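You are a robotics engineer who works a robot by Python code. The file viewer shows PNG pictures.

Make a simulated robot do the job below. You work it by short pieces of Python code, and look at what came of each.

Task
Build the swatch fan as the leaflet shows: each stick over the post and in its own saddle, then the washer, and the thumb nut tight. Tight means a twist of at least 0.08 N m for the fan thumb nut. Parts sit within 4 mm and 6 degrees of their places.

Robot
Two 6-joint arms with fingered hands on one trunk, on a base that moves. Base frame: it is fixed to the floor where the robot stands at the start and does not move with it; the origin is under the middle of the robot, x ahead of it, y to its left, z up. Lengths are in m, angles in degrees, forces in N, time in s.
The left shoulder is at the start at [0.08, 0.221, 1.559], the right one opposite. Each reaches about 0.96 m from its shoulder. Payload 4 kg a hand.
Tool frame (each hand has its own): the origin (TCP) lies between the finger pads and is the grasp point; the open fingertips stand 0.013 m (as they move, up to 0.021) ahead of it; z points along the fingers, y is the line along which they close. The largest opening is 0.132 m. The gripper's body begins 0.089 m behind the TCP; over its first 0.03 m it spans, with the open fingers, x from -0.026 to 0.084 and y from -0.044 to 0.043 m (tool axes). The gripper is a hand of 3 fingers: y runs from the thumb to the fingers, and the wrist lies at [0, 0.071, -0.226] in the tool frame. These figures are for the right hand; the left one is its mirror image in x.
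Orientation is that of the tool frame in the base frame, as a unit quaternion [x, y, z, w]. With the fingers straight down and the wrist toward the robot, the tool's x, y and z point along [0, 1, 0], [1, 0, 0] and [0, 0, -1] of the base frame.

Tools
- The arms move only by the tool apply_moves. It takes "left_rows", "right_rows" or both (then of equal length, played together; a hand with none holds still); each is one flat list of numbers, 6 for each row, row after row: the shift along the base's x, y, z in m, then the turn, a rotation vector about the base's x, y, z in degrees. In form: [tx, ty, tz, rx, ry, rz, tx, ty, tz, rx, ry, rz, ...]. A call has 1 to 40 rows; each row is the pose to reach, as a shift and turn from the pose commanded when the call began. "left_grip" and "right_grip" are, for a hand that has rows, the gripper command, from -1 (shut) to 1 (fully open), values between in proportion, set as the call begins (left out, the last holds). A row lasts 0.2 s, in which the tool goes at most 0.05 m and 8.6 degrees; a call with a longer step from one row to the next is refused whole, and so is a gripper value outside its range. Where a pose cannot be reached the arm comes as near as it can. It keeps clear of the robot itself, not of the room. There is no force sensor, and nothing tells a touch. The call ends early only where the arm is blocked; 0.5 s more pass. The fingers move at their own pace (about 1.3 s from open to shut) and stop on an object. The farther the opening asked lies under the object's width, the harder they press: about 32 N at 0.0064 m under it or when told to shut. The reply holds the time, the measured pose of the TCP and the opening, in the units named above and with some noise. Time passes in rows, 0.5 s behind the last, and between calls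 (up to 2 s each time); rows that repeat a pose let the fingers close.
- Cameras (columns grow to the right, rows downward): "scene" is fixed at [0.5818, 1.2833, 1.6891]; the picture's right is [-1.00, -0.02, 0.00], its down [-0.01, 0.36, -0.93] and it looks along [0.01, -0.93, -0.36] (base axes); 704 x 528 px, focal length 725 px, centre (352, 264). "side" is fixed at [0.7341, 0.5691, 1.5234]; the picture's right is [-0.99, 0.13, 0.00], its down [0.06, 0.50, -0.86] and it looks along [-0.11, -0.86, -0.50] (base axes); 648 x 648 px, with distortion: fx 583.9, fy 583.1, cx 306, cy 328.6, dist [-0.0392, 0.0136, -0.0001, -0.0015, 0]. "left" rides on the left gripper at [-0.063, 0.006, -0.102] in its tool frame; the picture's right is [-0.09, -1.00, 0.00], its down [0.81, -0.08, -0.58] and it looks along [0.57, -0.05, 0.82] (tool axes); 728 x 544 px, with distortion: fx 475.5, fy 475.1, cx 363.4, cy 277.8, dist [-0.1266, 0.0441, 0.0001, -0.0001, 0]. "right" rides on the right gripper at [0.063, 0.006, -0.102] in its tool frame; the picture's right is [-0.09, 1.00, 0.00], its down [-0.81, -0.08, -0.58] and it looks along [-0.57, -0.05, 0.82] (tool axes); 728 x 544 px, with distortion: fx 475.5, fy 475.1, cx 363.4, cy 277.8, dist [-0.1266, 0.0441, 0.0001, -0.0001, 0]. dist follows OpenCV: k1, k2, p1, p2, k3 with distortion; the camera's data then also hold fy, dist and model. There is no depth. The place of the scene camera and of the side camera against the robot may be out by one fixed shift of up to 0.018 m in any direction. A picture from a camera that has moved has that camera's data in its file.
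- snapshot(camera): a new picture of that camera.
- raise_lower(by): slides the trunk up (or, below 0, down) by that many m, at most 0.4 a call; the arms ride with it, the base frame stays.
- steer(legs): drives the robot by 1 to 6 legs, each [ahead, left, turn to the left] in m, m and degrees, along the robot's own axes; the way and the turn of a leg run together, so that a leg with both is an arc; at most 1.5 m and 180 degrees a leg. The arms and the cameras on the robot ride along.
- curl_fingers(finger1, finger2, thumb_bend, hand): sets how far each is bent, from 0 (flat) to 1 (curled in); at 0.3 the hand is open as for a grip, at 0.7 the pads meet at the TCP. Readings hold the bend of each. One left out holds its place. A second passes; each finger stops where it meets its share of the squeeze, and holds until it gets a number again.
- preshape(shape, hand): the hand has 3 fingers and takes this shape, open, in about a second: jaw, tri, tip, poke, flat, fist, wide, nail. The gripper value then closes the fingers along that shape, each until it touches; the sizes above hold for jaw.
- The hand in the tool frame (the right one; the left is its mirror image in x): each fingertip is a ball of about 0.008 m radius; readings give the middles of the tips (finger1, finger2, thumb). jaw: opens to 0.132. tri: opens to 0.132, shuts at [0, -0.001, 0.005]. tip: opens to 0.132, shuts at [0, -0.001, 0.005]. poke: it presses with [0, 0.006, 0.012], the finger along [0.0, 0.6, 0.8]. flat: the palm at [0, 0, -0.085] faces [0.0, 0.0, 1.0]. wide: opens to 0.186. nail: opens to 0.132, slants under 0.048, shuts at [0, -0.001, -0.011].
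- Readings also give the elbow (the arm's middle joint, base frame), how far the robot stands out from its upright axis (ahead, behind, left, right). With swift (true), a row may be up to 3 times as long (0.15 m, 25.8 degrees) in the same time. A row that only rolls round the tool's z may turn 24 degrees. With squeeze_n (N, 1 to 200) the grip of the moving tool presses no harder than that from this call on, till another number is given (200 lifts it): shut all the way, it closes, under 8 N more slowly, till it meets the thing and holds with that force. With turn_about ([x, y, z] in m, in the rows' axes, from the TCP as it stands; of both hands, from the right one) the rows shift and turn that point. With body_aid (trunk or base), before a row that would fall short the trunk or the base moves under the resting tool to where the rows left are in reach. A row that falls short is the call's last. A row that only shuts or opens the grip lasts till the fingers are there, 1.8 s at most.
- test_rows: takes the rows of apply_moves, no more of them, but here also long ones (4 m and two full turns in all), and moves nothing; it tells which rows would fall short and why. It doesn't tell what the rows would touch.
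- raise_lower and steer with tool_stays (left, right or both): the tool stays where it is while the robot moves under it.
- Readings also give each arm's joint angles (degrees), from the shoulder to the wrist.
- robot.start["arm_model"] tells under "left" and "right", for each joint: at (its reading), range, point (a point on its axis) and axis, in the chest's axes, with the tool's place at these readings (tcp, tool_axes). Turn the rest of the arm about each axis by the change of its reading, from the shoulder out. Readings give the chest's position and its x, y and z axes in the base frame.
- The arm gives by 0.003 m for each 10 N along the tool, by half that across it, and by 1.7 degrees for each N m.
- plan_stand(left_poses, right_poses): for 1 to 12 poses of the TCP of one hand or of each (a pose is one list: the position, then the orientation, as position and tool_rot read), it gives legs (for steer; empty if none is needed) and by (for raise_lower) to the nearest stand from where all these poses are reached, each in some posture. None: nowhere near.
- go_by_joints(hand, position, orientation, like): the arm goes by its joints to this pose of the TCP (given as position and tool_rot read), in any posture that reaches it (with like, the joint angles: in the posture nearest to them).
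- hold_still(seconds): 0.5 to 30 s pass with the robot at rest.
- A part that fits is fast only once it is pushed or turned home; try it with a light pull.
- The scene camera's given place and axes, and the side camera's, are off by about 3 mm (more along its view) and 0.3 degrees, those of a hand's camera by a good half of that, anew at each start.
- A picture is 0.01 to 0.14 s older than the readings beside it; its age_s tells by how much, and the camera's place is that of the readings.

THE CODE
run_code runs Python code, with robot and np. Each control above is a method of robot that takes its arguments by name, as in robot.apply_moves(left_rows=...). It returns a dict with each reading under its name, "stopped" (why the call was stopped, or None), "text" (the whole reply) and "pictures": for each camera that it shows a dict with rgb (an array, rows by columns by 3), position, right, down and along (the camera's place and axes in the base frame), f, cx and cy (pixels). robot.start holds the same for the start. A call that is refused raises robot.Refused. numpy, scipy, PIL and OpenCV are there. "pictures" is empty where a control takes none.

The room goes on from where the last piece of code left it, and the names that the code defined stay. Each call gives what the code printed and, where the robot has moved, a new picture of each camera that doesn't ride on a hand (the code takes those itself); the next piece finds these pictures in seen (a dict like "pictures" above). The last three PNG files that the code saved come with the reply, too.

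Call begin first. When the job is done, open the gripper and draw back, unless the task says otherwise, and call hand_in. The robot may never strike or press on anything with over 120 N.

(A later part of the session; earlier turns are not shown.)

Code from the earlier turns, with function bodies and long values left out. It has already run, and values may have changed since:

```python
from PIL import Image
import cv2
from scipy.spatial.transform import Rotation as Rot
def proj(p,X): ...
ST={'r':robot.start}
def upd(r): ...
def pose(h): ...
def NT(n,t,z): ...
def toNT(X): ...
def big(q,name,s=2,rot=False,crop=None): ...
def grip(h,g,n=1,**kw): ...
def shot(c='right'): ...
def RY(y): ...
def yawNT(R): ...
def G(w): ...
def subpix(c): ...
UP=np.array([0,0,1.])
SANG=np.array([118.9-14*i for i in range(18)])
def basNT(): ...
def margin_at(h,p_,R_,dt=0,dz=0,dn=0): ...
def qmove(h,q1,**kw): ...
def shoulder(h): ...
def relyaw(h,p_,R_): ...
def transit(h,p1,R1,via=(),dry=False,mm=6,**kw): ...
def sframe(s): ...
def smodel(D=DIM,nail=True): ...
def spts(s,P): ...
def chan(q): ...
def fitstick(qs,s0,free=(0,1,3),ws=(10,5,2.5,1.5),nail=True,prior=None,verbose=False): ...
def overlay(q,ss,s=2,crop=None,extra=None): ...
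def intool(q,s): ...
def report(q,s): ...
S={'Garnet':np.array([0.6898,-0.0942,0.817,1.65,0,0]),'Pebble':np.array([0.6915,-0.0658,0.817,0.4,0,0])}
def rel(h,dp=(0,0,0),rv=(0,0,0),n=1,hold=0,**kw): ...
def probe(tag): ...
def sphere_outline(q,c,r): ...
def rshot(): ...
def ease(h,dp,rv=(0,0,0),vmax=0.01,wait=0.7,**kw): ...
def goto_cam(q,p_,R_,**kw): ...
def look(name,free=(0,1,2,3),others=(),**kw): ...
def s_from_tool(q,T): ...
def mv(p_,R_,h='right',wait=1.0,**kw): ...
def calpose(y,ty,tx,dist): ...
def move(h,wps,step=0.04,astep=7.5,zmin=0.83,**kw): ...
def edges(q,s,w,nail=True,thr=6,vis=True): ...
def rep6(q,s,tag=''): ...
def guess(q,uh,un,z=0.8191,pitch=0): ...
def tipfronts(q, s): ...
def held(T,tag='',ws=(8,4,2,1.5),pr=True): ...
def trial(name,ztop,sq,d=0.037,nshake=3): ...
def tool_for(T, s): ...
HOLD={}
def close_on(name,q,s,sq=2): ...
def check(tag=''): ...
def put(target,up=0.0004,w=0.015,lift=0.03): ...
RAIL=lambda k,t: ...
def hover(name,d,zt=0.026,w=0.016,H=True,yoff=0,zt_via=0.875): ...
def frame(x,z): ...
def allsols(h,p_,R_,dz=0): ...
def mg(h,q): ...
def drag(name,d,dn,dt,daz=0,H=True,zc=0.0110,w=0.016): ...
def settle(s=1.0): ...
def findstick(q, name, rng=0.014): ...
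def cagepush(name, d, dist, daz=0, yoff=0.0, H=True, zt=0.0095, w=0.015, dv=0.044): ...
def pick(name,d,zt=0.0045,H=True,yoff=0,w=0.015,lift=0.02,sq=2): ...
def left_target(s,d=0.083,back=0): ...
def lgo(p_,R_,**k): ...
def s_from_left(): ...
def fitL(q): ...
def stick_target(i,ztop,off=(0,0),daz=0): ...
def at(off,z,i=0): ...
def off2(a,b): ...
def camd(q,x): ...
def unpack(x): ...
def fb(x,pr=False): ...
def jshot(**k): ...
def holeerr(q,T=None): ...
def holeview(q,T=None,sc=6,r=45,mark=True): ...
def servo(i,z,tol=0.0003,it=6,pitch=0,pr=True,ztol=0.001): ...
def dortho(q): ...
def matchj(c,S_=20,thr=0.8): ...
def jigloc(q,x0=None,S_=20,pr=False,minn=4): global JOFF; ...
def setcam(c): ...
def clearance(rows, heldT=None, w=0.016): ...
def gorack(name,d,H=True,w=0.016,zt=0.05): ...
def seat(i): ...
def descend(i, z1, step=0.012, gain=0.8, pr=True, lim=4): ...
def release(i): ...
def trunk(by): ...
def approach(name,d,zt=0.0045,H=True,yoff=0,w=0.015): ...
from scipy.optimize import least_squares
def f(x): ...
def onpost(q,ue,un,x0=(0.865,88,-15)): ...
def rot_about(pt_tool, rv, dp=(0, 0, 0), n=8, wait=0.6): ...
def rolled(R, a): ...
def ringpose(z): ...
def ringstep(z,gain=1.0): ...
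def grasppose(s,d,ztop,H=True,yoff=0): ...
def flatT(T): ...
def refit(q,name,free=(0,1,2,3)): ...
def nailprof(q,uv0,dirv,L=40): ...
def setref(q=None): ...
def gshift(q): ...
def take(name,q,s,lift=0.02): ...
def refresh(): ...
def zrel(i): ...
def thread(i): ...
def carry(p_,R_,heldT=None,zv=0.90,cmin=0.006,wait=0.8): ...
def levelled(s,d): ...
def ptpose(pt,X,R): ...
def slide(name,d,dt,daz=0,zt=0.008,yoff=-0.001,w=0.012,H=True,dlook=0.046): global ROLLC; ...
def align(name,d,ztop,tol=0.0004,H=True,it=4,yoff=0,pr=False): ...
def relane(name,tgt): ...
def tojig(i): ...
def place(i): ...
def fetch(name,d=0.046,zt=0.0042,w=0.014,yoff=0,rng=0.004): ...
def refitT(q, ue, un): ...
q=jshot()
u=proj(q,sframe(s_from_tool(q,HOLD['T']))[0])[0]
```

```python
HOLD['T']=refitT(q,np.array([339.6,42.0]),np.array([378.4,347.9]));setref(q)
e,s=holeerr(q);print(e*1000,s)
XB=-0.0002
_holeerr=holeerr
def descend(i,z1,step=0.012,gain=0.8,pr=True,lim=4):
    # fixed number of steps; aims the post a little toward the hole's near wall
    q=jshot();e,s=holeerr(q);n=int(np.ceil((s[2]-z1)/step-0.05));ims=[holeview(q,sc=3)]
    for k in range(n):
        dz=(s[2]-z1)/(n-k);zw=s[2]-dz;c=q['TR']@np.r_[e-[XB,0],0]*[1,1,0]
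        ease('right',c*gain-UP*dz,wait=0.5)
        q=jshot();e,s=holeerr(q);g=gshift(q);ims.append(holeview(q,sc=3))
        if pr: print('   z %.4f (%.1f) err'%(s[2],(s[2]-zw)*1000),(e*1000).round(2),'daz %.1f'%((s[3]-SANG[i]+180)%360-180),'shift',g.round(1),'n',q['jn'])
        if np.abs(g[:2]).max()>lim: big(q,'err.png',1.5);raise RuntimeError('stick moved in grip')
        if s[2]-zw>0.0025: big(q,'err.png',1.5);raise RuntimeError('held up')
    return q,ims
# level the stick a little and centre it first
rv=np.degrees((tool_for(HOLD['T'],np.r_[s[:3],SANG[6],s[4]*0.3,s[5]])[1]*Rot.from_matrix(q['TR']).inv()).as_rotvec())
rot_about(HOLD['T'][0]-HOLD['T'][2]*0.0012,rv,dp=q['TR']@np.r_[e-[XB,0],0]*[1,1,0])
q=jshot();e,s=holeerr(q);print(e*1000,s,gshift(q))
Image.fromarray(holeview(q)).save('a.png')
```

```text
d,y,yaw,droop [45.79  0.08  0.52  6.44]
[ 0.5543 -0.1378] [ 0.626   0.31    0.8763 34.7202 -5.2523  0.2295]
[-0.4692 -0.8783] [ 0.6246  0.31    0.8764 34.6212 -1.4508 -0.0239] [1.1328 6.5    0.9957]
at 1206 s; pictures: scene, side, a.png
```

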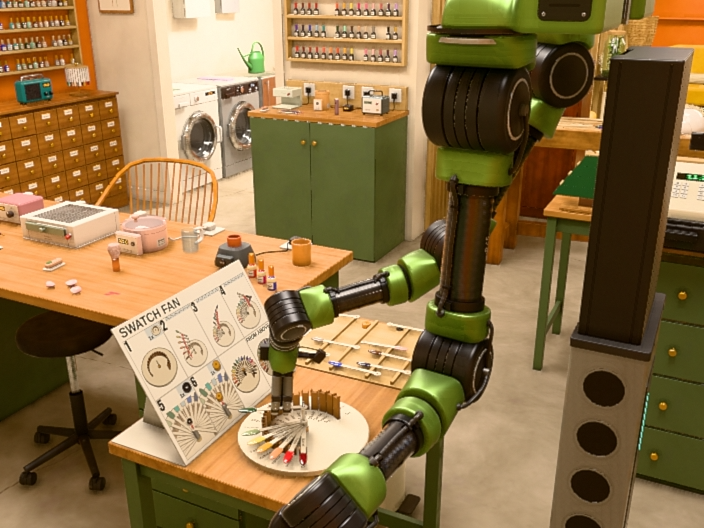

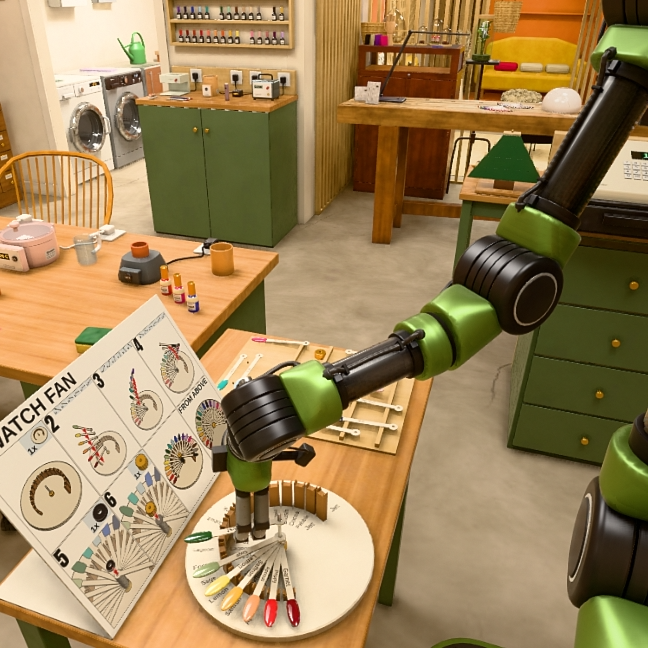

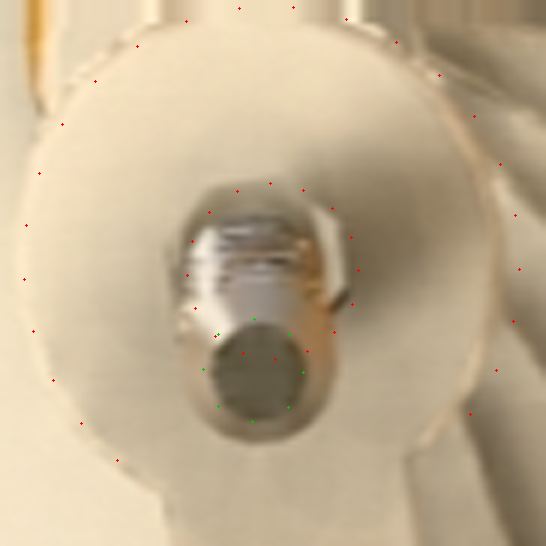

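```python
u=proj(q,sframe(s)[0])[0]
HOLD['T']=refitT(q,u+np.array([258-272.5,268-272.5])/6,np.array([378.4+1.9+0.6,347.9+6.5]));setref(q)
e,s=holeerr(q);print(e*1000,s)
rv=np.degrees((tool_for(HOLD['T'],np.r_[s[:3],SANG[6],0,s[5]])[1]*Rot.from_matrix(q['TR']).inv()).as_rotvec())
rot_about(HOLD['T'][0]-HOLD['T'][2]*0.0012,rv,dp=q['TR']@np.r_[e-[XB,0],0]*[1,1,0]*0.8,n=5)
q=jshot();e,s=holeerr(q);print(e*1000,s,gshift(q),zrel(6))
q,ims=descend(6,zrel(6),step=0.006,gain=0.7,lim=5)
Image.fromarray(np.hstack(ims[:4])).save('a.png');big(q,'b.png',1.5)
```

```text
d,y,yaw,droop [45.44  0.1   1.32  3.39]
[-0.11  -0.404] [ 0.6252  0.3098  0.874  35.2553  1.6418 -0.0769]
[-0.0899  0.3245] [ 0.6256  0.3092  0.8738 35.3353 -0.0554  0.1868] [-0.2356  0.25    0.9997] 0.8557051490566449
   z 0.8682 (0.4) err [0.47 0.15] daz 0.4 shift [-0.3  0.2  1. ] n 13
   z 0.8612 (-0.8) err [-0.69  0.06] daz 0.4 shift [ 0. -1.  1.] n 14
   z 0.8564 (0.6) err [-0.05 -0.73] daz 0.4 shift [ 0.1 -0.5  1. ] n 14
at 1213 s; pictures: scene, side, a.png, b.png
```

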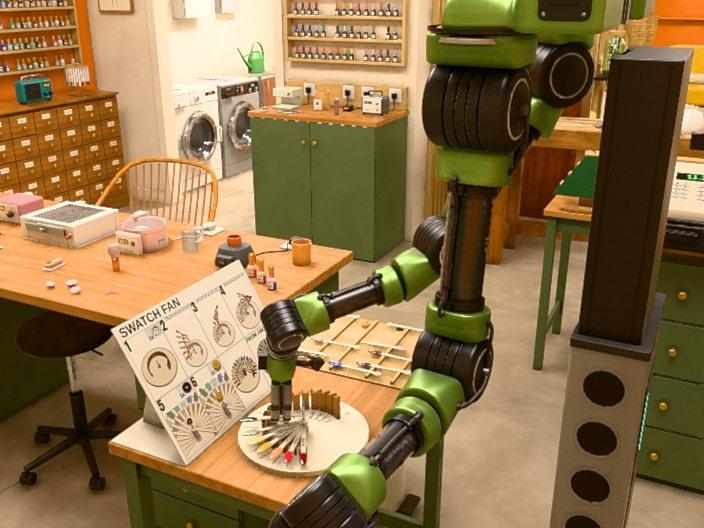

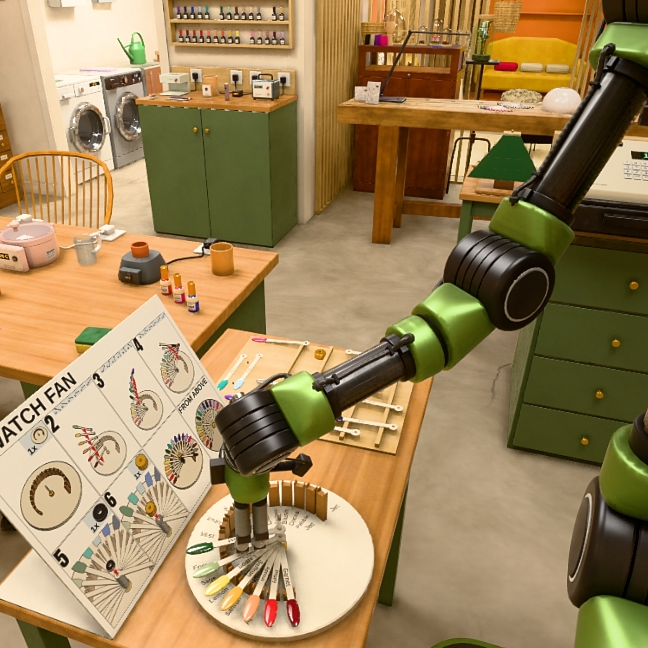

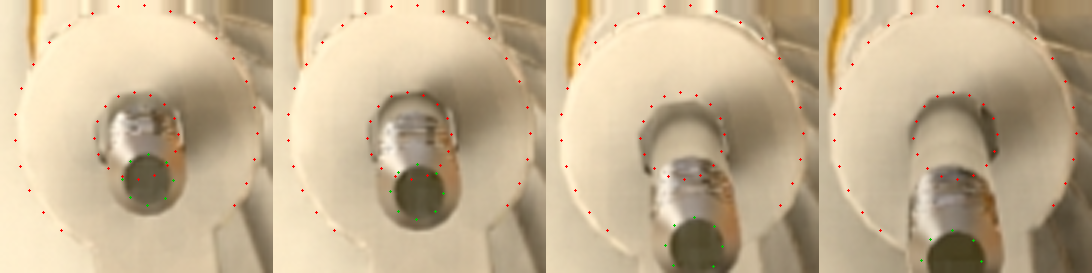

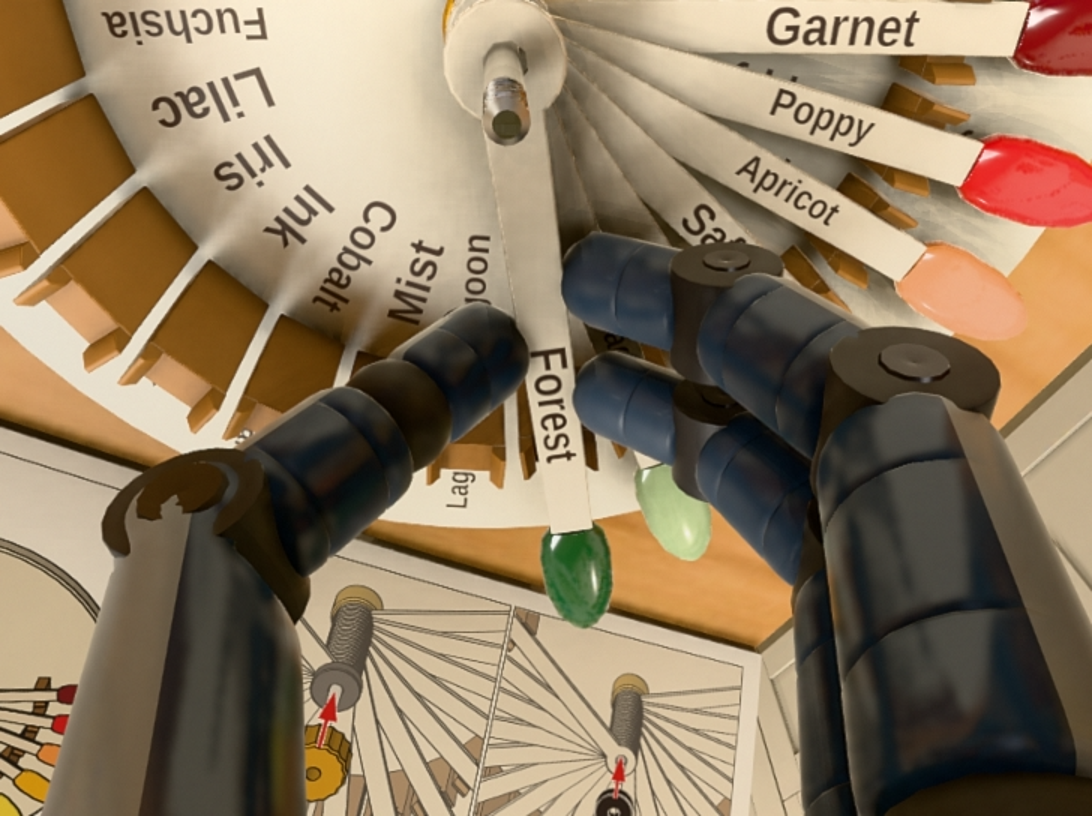

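```python
q=release(6);ease('right',(0,0,0.035),vmax=0.02,wait=0)
carry(NT(0.76,-0.08,0.90),RY(150))
trunk(-0.08)
for dz in(0,-0.03):
  for nm in('Lagoon','Mist'):
    for H_ in(True,False):
        p_,R_=grasppose(S[nm],0.06,0.01,H_);print(dz,nm,H_,round(yawNT(R_)),margin_at('right',p_,R_,dz=dz))
```

```text
carry z 0.900 turn 25 tilt 0 clear (0.0151, 9) margin 22.0
chest [0.1779 0.2199 1.443 ] [ 0.759  -0.0817  0.8985] [   5.7   10.1    0.    93.5  -16.7  -67.  -154. ]
0 Lagoon True -179 (np.float64(7.3003014703306235), array([  8.7368,  37.274 ,   0.    ,  38.545 ,   9.351 , -40.1972, 164.6997]))
0 Lagoon False 1 (-99, None)
0 Mist True -179 (np.float64(7.612456813397216), array([ 10.5396,  29.7181,   0.    ,  51.6061,   9.4534, -45.8333, 164.3875]))
0 Mist False 1 (-99, None)
-0.03 Lagoon True -179 (np.float64(5.725072923003722), array([  8.7425,  34.7301,   0.    ,  48.2568,   8.2098, -47.2826, 166.2749]))
-0.03 Lagoon False 1 (-99, None)
-0.03 Mist True -179 (np.float64(6.367819117652232), array([ 10.5454,  28.3414,   0.    ,  58.9736,   8.6318, -51.7509, 165.6322]))
-0.03 Mist False 1 (-99, None)
at 1225 s; pictures: scene, side, b.png
```

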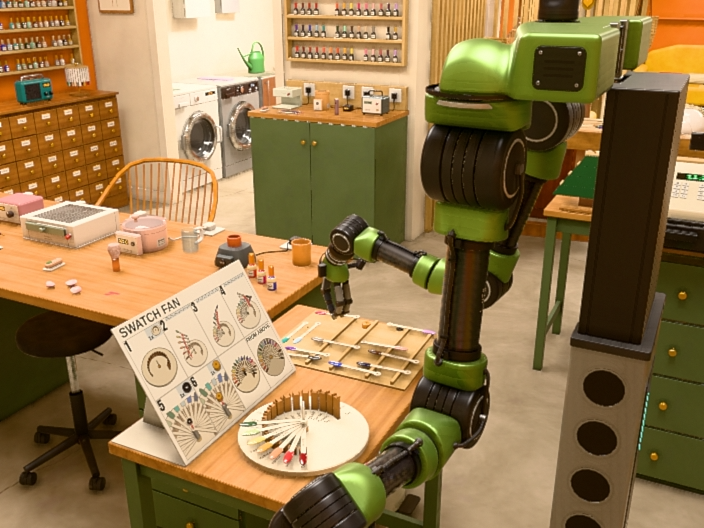

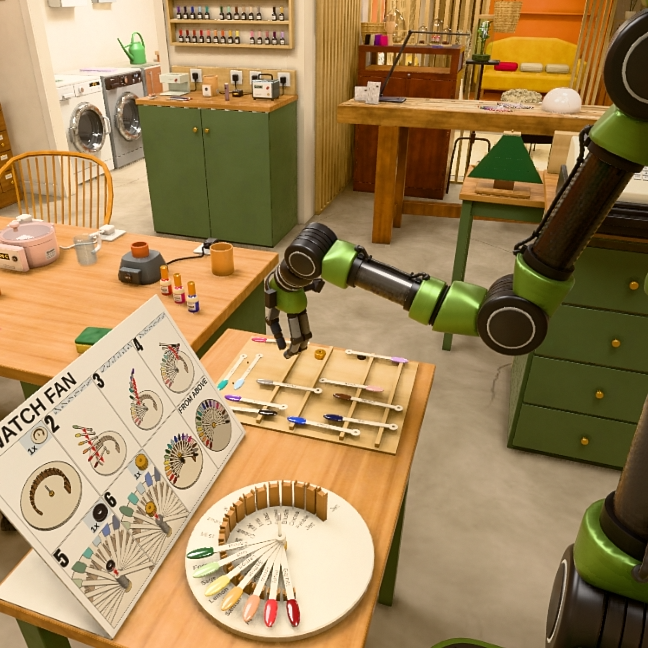

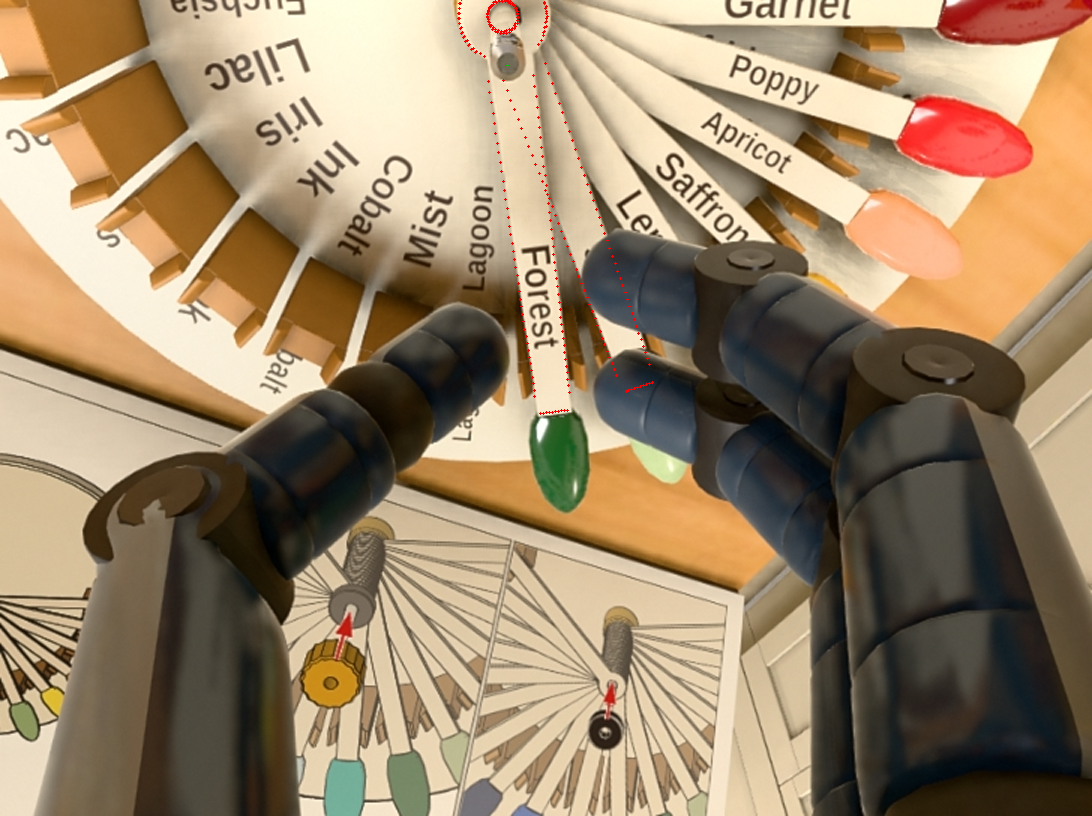

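```python
carry(NT(0.74,-0.09,0.89),RY(-110),zv=0.90,wait=0)
ROLLC=0
p_,R_=grasppose(S['Lagoon'],0.046,0.055);carry(p_,R_,zv=0.88)
q=rshot();s,i=findstick(q,'Lagoon',0.004);print(s,i)
sM,i=fitstick(q,S['Mist'],free=(0,1,3));print(sM,i)
Image.fromarray(overlay(q,[s,sM],s=1.5)).save('a.png')
```

```text
carry z 0.900 turn -259 tilt 36 clear (0.0433, 53) margin 6.1
carry z 0.880 turn -68 tilt 0 clear (0.039, 19) margin 7.1
[ 0.8879 -0.1478  0.8092 91.1939 -0.075   0.    ] {'n': [22, 32, 78, 10], 'med': [-0.37, 0.25, 0.03, 0.09], 'mad': 0.13}
[ 0.8318 -0.157   0.8091 74.796   0.0283  0.    ] {'n': [0, 0, 5, 9], 'med': [None, None, 0.04, 0.08], 'mad': 0.41}
at 1237 s; pictures: scene, side, a.png
```

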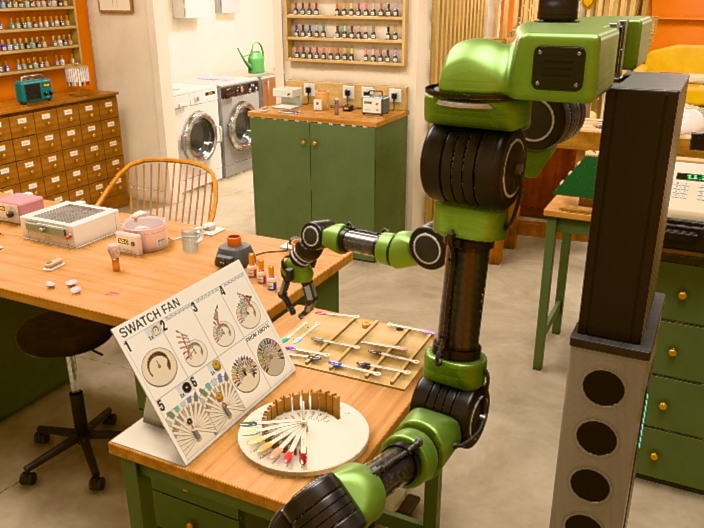

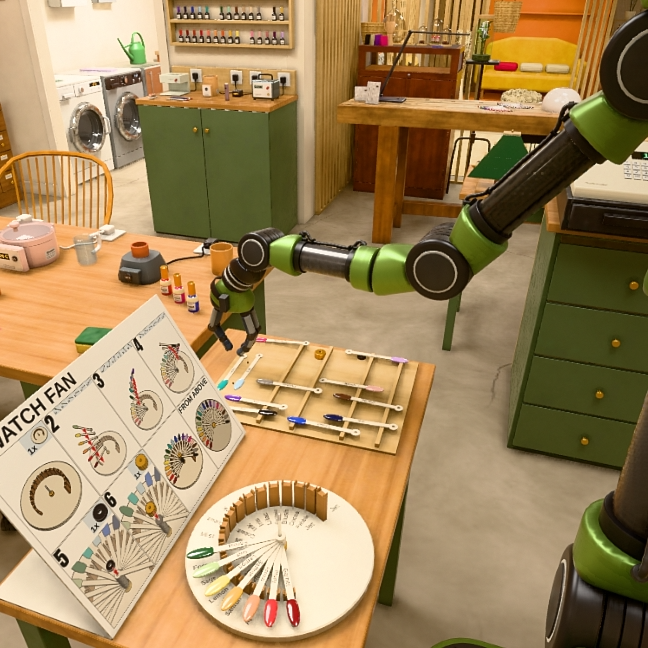

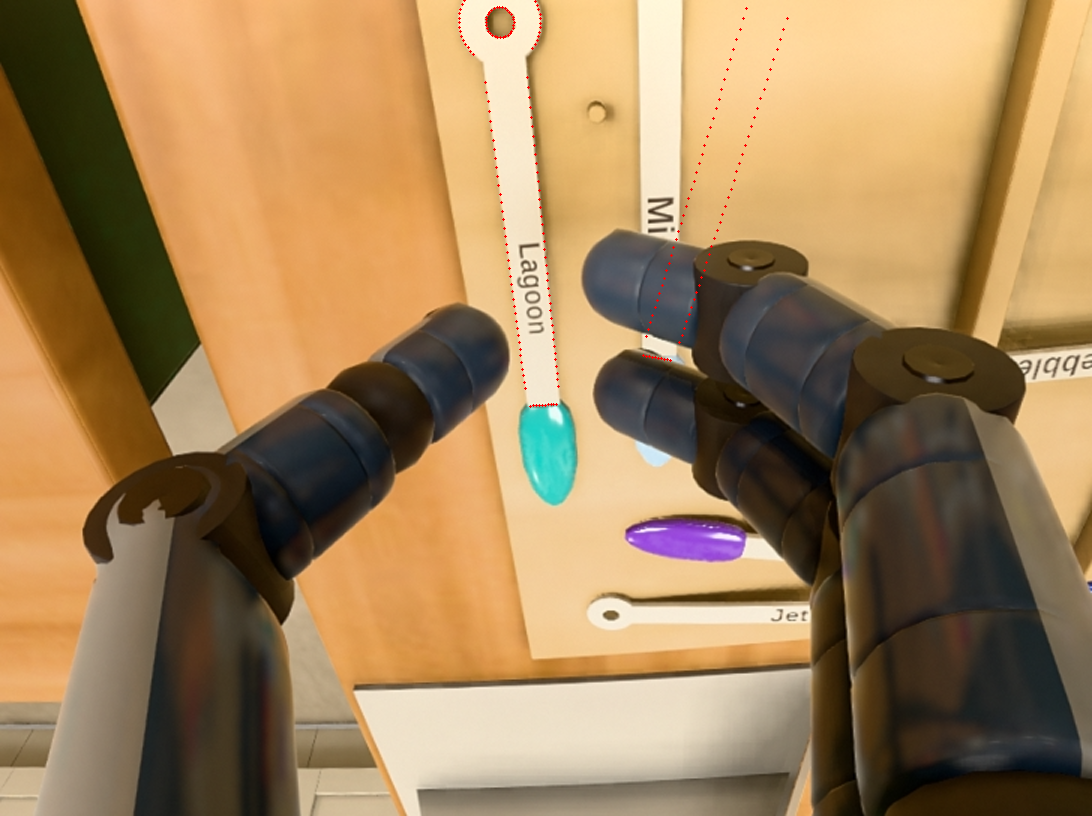

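```python
upd(robot.preshape(shape='nail',hand='right'))
ims=[]
for w_ in(0.019,0.009,0.003):
    grip('right',G(w_),n=1,squeeze_n=5);settle(0.7);q=rshot();ims.append(q['rgb'][100:400,200:564])
    print(w_,ST['r']['right_gripper_width'],(np.array(ST['r']['right_fingertips'])*1000).round(1).tolist(),ST['r']['right_bend'])
qs=shot('side');big(qs,'b.png',s=8,crop=(190,290,290,390))
grip('right',G(0.019),n=1);settle(0.5)
Image.fromarray(np.hstack(ims)).save('a.png')
```

```text
0.019 0.0183 [[12.2, 18.0, -10.6], [-12.1, 17.4, -10.1], [-0.2, -18.5, -11.4]] [0.69, 0.7, 0.49]
0.009 0.0088 [[11.8, 12.7, -11.3], [-11.9, 13.5, -9.8], [0.3, -13.9, -12.0]] [0.73, 0.72, 0.54]
0.003 0.0021 [[12.0, 10.0, -9.5], [-12.4, 10.0, -10.5], [0.2, -11.3, -11.6]] [0.74, 0.74, 0.57]
at 1247 s; pictures: scene, side, b.png, a.png
```

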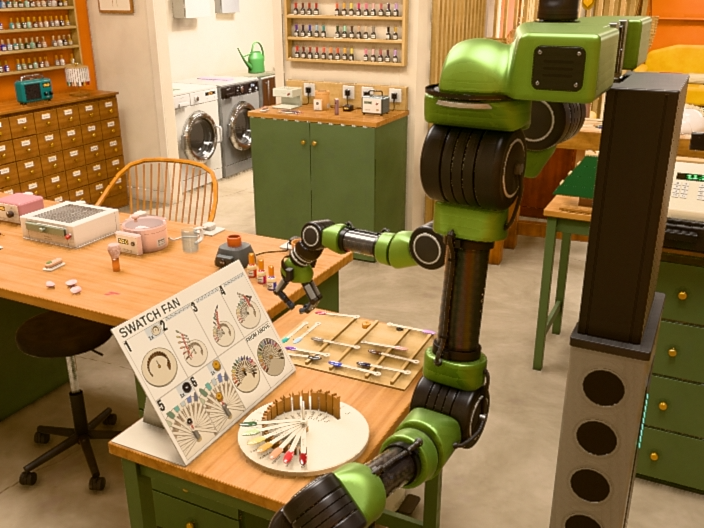

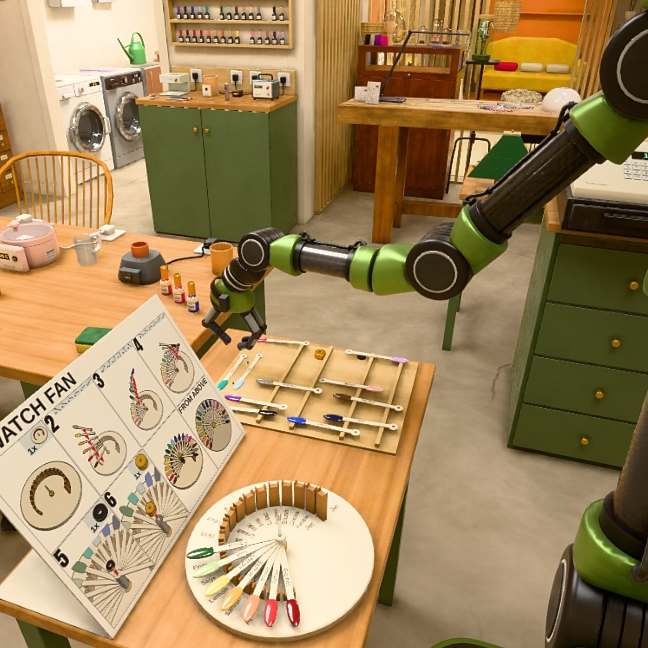

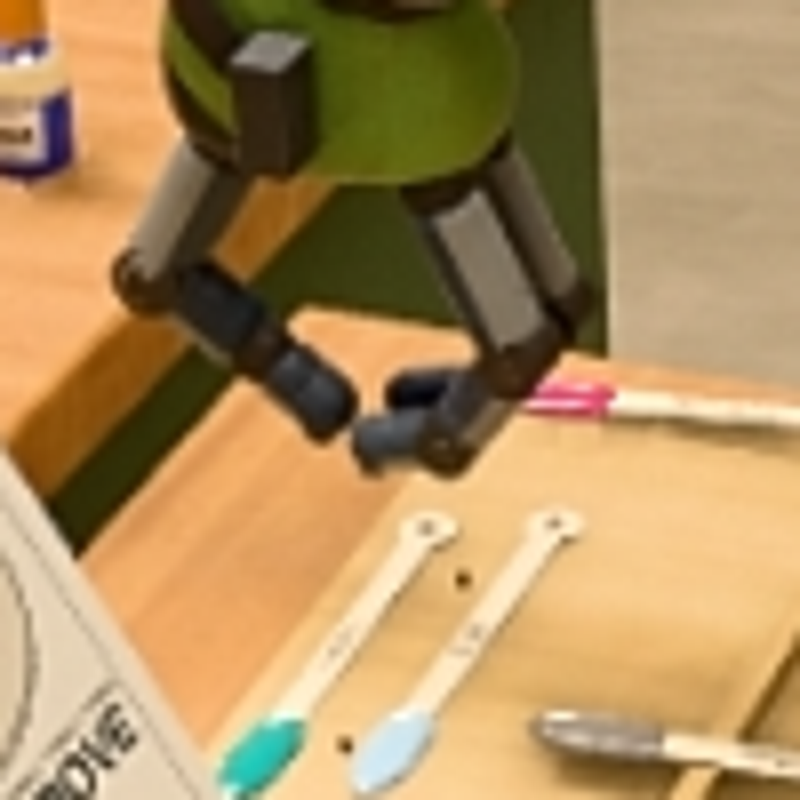

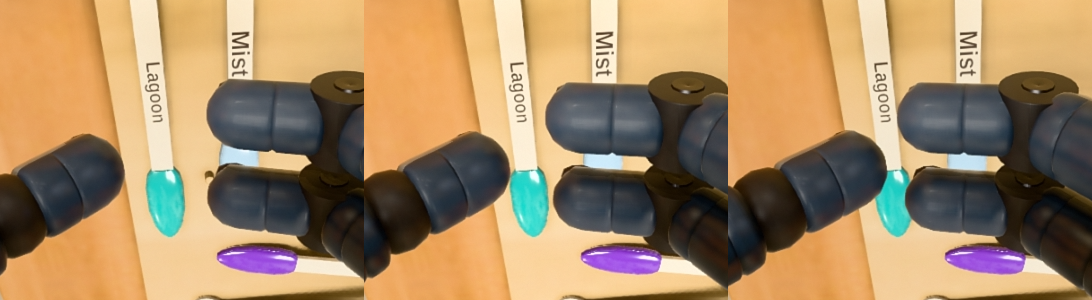

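```python
def fingerref(q):
    tips=np.array(ST['r']['right_fingertips']);out=[]
    for t in tips:
        u=proj(q,q['tp']+q['TR']@(t+np.array([0,np.sign(t[1])*0.010,-0.004])))[0].astype(int)
        g=cv2.cvtColor(q['rgb'],cv2.COLOR_RGB2GRAY).astype(np.float32);b=(u[1]-40,u[1]+40,u[0]-50,u[0]+50)
        T_=g[b[0]:b[1],b[2]:b[3]];m=cv2.dilate((q['rgb'][b[0]:b[1],b[2]:b[3],0]<110).astype(np.uint8),np.ones((3,3)))
        out.append((np.minimum(T_,130),b))
    return out
def fingershift(ref,q,R=8):
    g=np.minimum(cv2.cvtColor(q['rgb'],cv2.COLOR_RGB2GRAY).astype(np.float32),130);o=[]
    for T_,b in ref:
        s=subpix(cv2.matchTemplate(g[b[0]-R:b[1]+R,b[2]-R:b[3]+R],T_,cv2.TM_CCOEFF_NORMED));o.append([9,9] if s is None else [s[0]-R,s[1]-R])
    return np.array(o)
name='Lagoon';d=0.058
goto_cam(rshot(),*grasppose(S[name],0.046,0.020));q=rshot();s,i=refit(q,name);report(q,s);print(s)
goto_cam(q,*grasppose(s,0.046,0.008));q=rshot();s,i=fitstick(q,S[name],free=(0,1,2,3));report(q,s);print(s,i);S[name]=s
goto_cam(q,*grasppose(s,d,0.003));q=rshot();s1,i=fitstick(q,s,free=(0,1,3),ws=(8,4,2));report(q,s1);print(s1,i,toNT(q['tp']))
ref=fingerref(q)
Image.fromarray(overlay(q,[s1],s=1.5)).save('a.png')
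```

```text
hole in tool mm [45.7 -0.2 20.8] mid y,z [-0.26 20.85] yaw -0.1 pitch -0.06
[ 0.8888 -0.1482  0.8083 91.2192 -0.075   0.    ]
hole in tool mm [46.1 -0.1  8.3] mid y,z [0.2  8.31] yaw 0.4 pitch 0.01
[ 0.8884 -0.1479  0.8075 91.3355 -0.075   0.    ] {'n': [30, 32, 78, 10], 'med': [-0.51, 0.41, 0.09, 0.08], 'mad': 0.18}
hole in tool mm [58.2  0.2  2.3] mid y,z [0.12 2.36] yaw -0.11 pitch -0.01
[ 0.8888 -0.1464  0.8075 91.3425 -0.075   0.    ] {'n': [0, 0, 78, 10], 'med': [None, None, 0.06, -0.01], 'mad': 0.1} [ 0.8876 -0.0881  0.8098]
at 1254 s; pictures: scene, side, a.png
```

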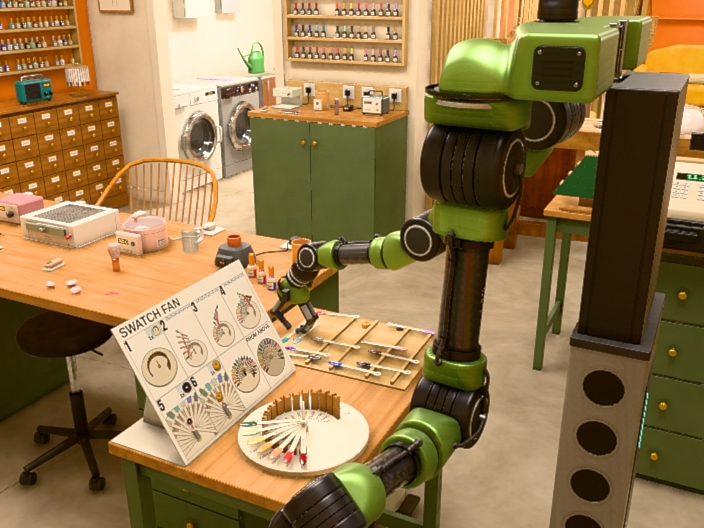

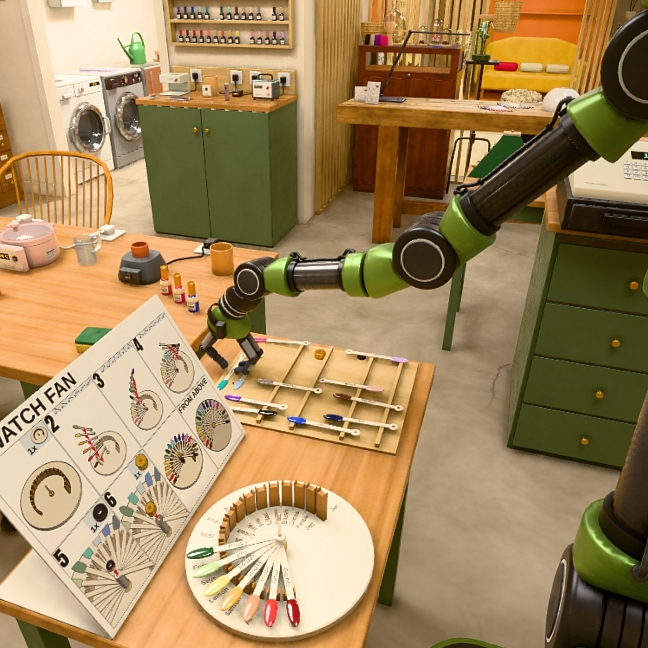

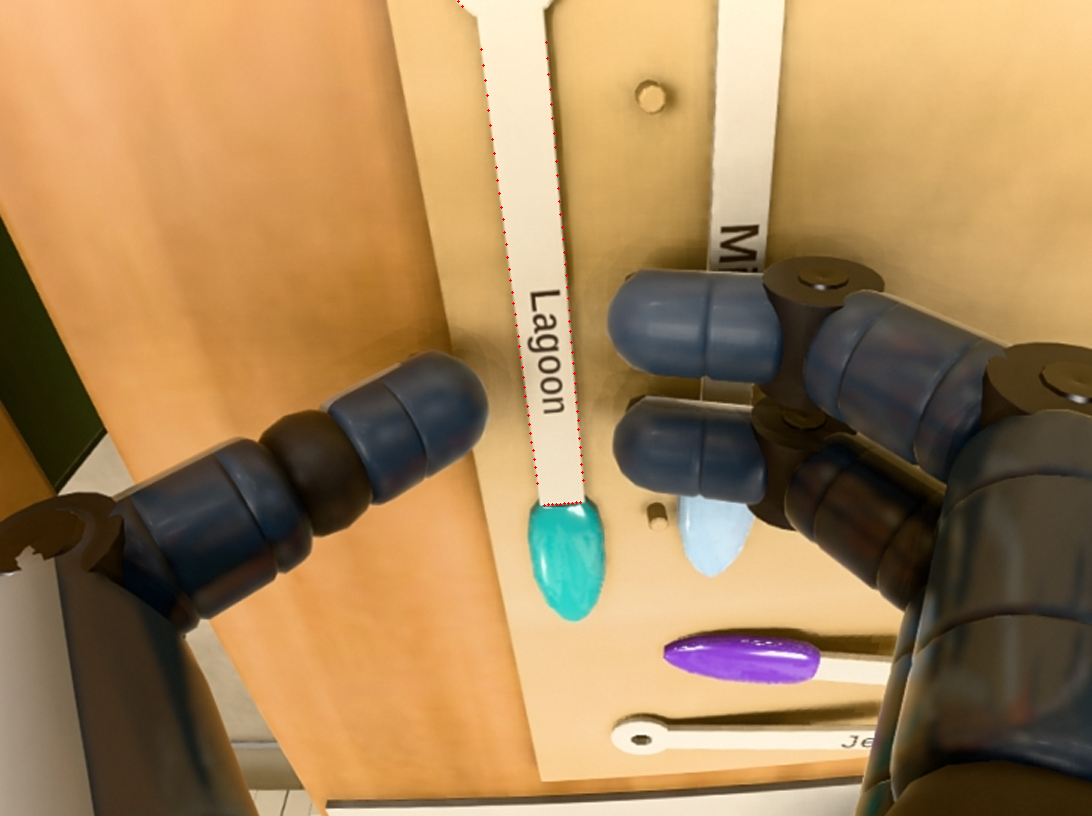

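```python
grip('right',G(0.013),n=1);settle(0.5)
R0=pose('right')[1];ease('right',R0.apply([0,0.0015,0.001]),wait=0.5)
q=rshot();ref=fingerref(q);print((np.array(ST['r']['right_fingertips'])*1000).round(1).tolist())
def scale_z(q,s):
    # height of the hand over the stick, from the stick's known place and the nail base line
    s1,i=fitstick(q,s,free=(0,1,3),ws=(8,4,2));return s1,i
for k in range(6):
    ease('right',(0,0,-0.001),wait=0.4);q=rshot();f=fingershift(ref,q)
    u=edges(q,S['Lagoon'],12)
    print(k,'tcp z %.4f'%q['tp'][2],f.round(2).tolist(),'nail row',np.round(u[0][u[3]==3][:,1].mean(),2))
    if np.abs(f).max()>0.6: break
big(q,'a.png',1.5)
```

```text
[[11.8, 14.6, -10.9], [-11.4, 13.6, -11.3], [0.3, -15.1, -11.1]]
0 tcp z 0.8089 [[0.12, -0.11], [0.06, 0.03], [-0.02, -0.0]] nail row 340.26
1 tcp z 0.8081 [[0.25, 0.13], [0.03, 0.1], [0.03, 0.06]] nail row 342.54
2 tcp z 0.8067 [[0.25, 0.22], [-0.06, 0.12], [0.01, 0.05]] nail row 344.91
3 tcp z 0.8062 [[0.17, 0.05], [-0.05, 0.18], [0.02, 0.09]] nail row 348.47
4 tcp z 0.8044 [[0.07, -0.21], [-0.05, 0.21], [0.86, 0.09]] nail row 350.22
at 1262 s; pictures: scene, side, a.png
```

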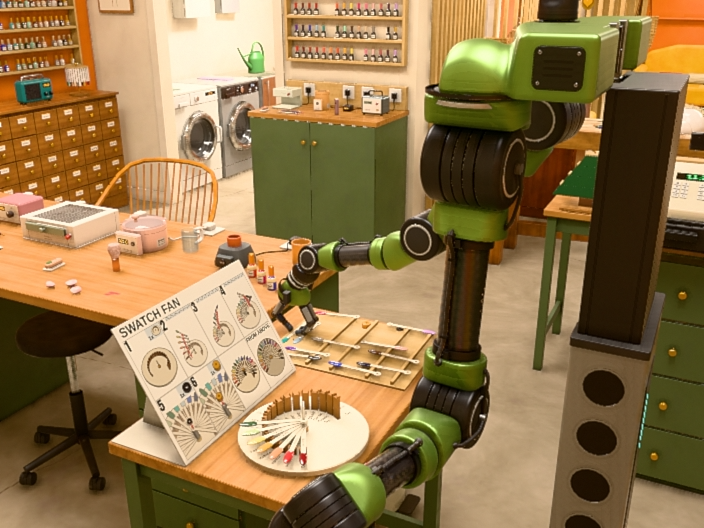

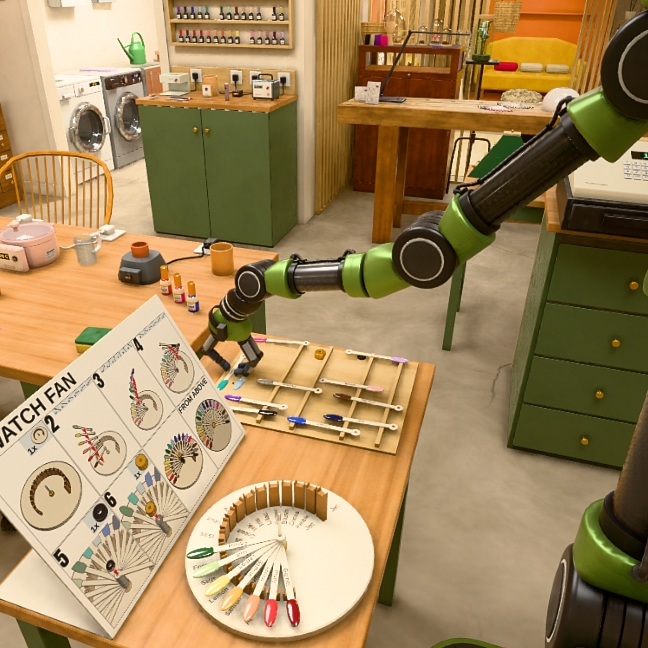

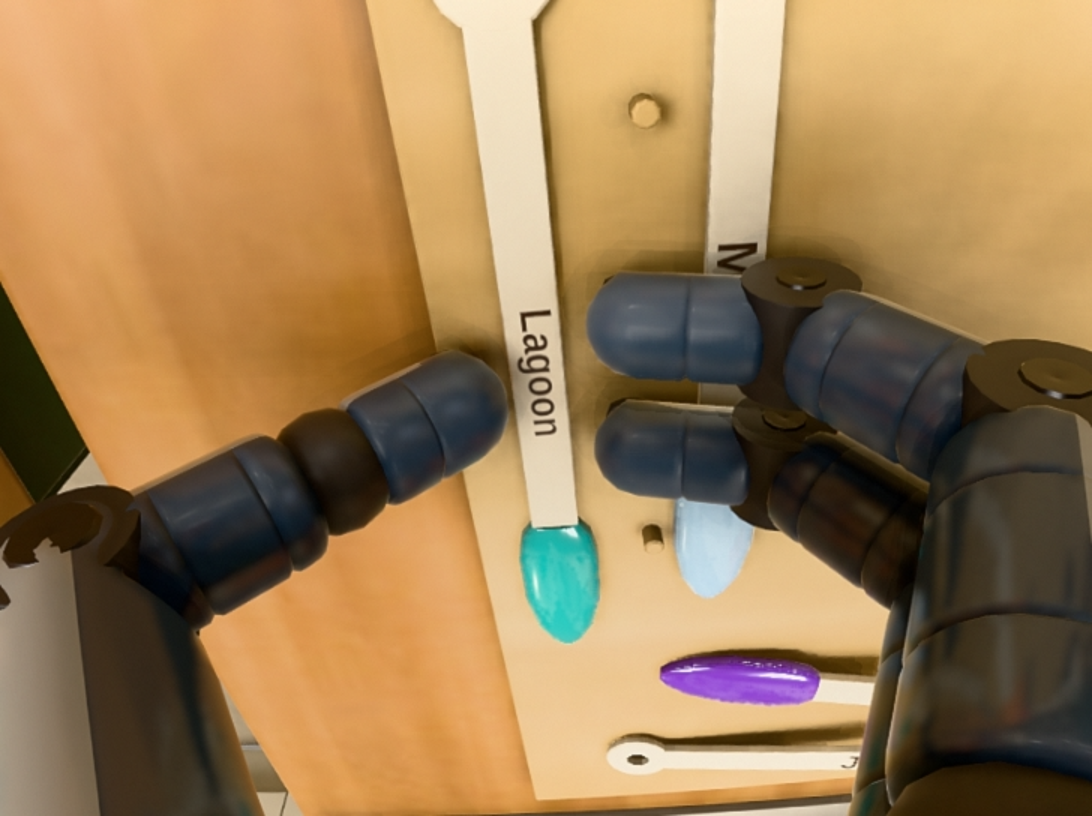

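```python
for k in range(2):
    ease('right',(0,0,-0.0006),wait=0.4);q=rshot();f=fingershift(ref,q);u=edges(q,S['Lagoon'],12)
    print(k,'tcp z %.4f'%q['tp'][2],f.round(2).tolist(),'nail row',np.round(u[0][u[3]==3][:,1].mean(),2))
    if np.abs(f[:2]).max(1).min()>0.4: break
q0=q
grip('right',-1,squeeze_n=4);settle(0.8)
q=rshot();print(ST['r']['right_gripper_width'],(np.array(ST['r']['right_fingertips'])*1000).round(1).tolist())
big(q,'a.png',1.5)
```

```text
0 tcp z 0.8048 [[0.14, -0.01], [-0.07, 0.21], [0.23, -0.65]] nail row 349.54
1 tcp z 0.8037 [[0.19, 0.02], [-0.05, 0.21], [0.69, -0.2]] nail row 348.68
0.0009 [[12.1, 7.8, -11.3], [-11.3, 8.2, -9.8], [-0.9, -9.2, -12.9]]
at 1266 s; pictures: scene, side, a.png
```

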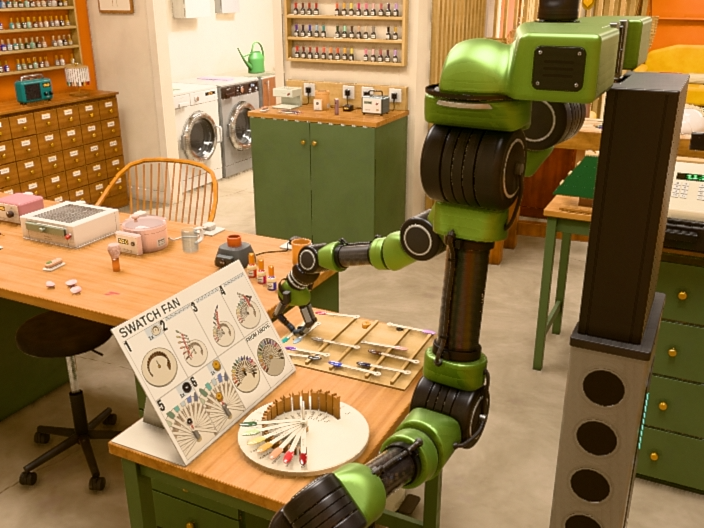

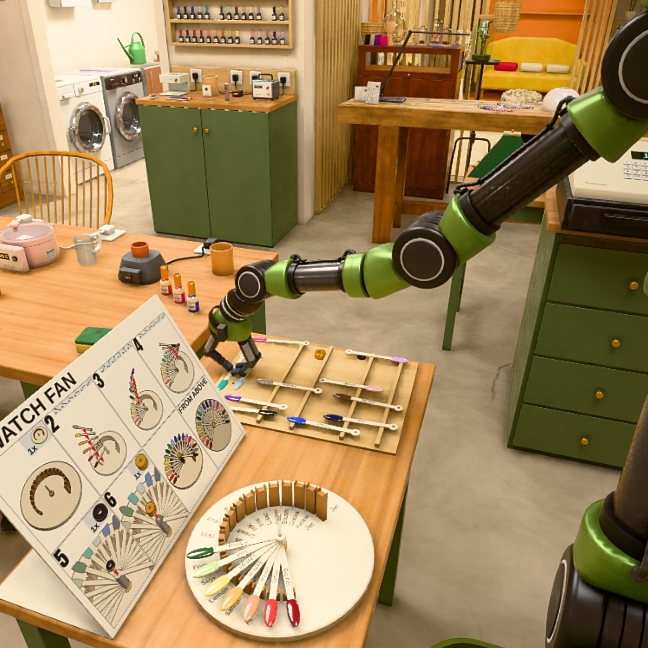

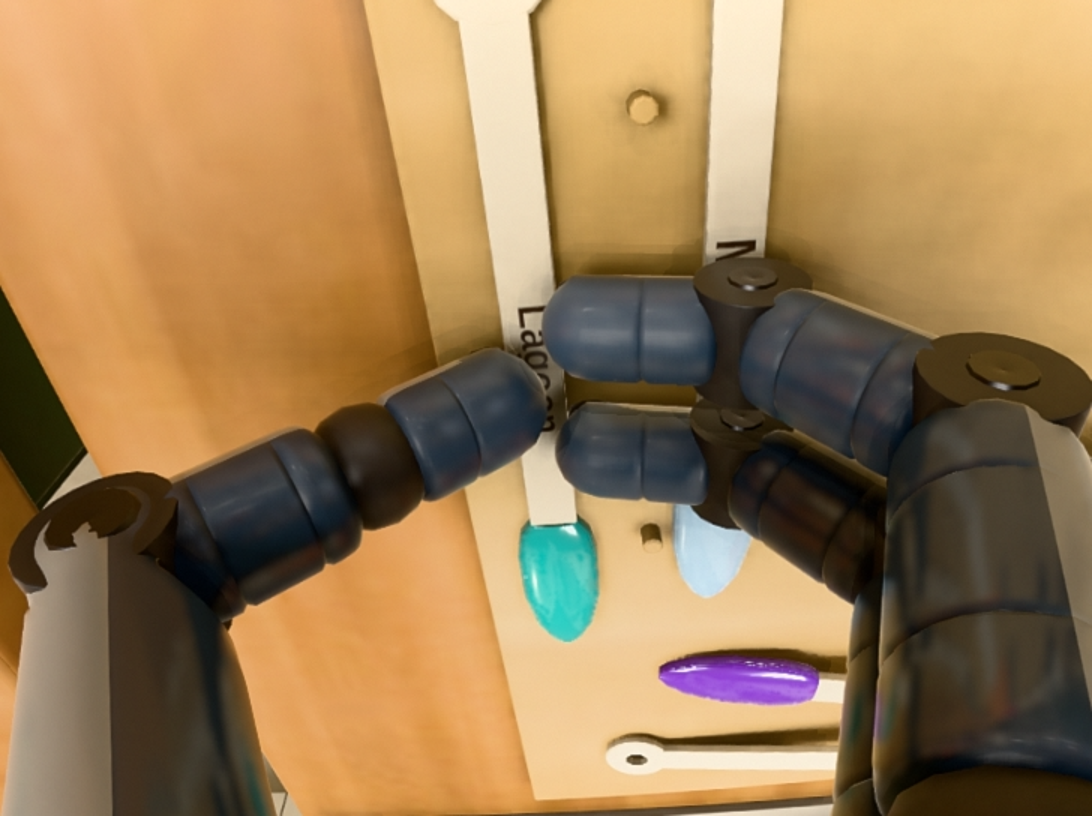

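```python
settle(1.0);q1=rshot();print((np.array(ST['r']['right_fingertips'])*1000).round(1).tolist())
ease('right',(0,0,0.006),wait=0.6)
q=rshot();print(ST['r']['right_gripper_width'],(np.array(ST['r']['right_fingertips'])*1000).round(1).tolist())
Image.fromarray(np.hstack([overlay(x,[],s=2,crop=(240,0,520,460)) for x in(q1,q)])).save('a.png')
```

```text
[[12.1, 7.8, -11.3], [-11.3, 8.2, -9.8], [-0.9, -9.2, -12.9]]
0.0 [[12.2, 7.3, -11.2], [-11.5, 7.7, -10.6], [0.4, -10.1, -11.6]]
at 1269 s; pictures: scene, side, a.png
```

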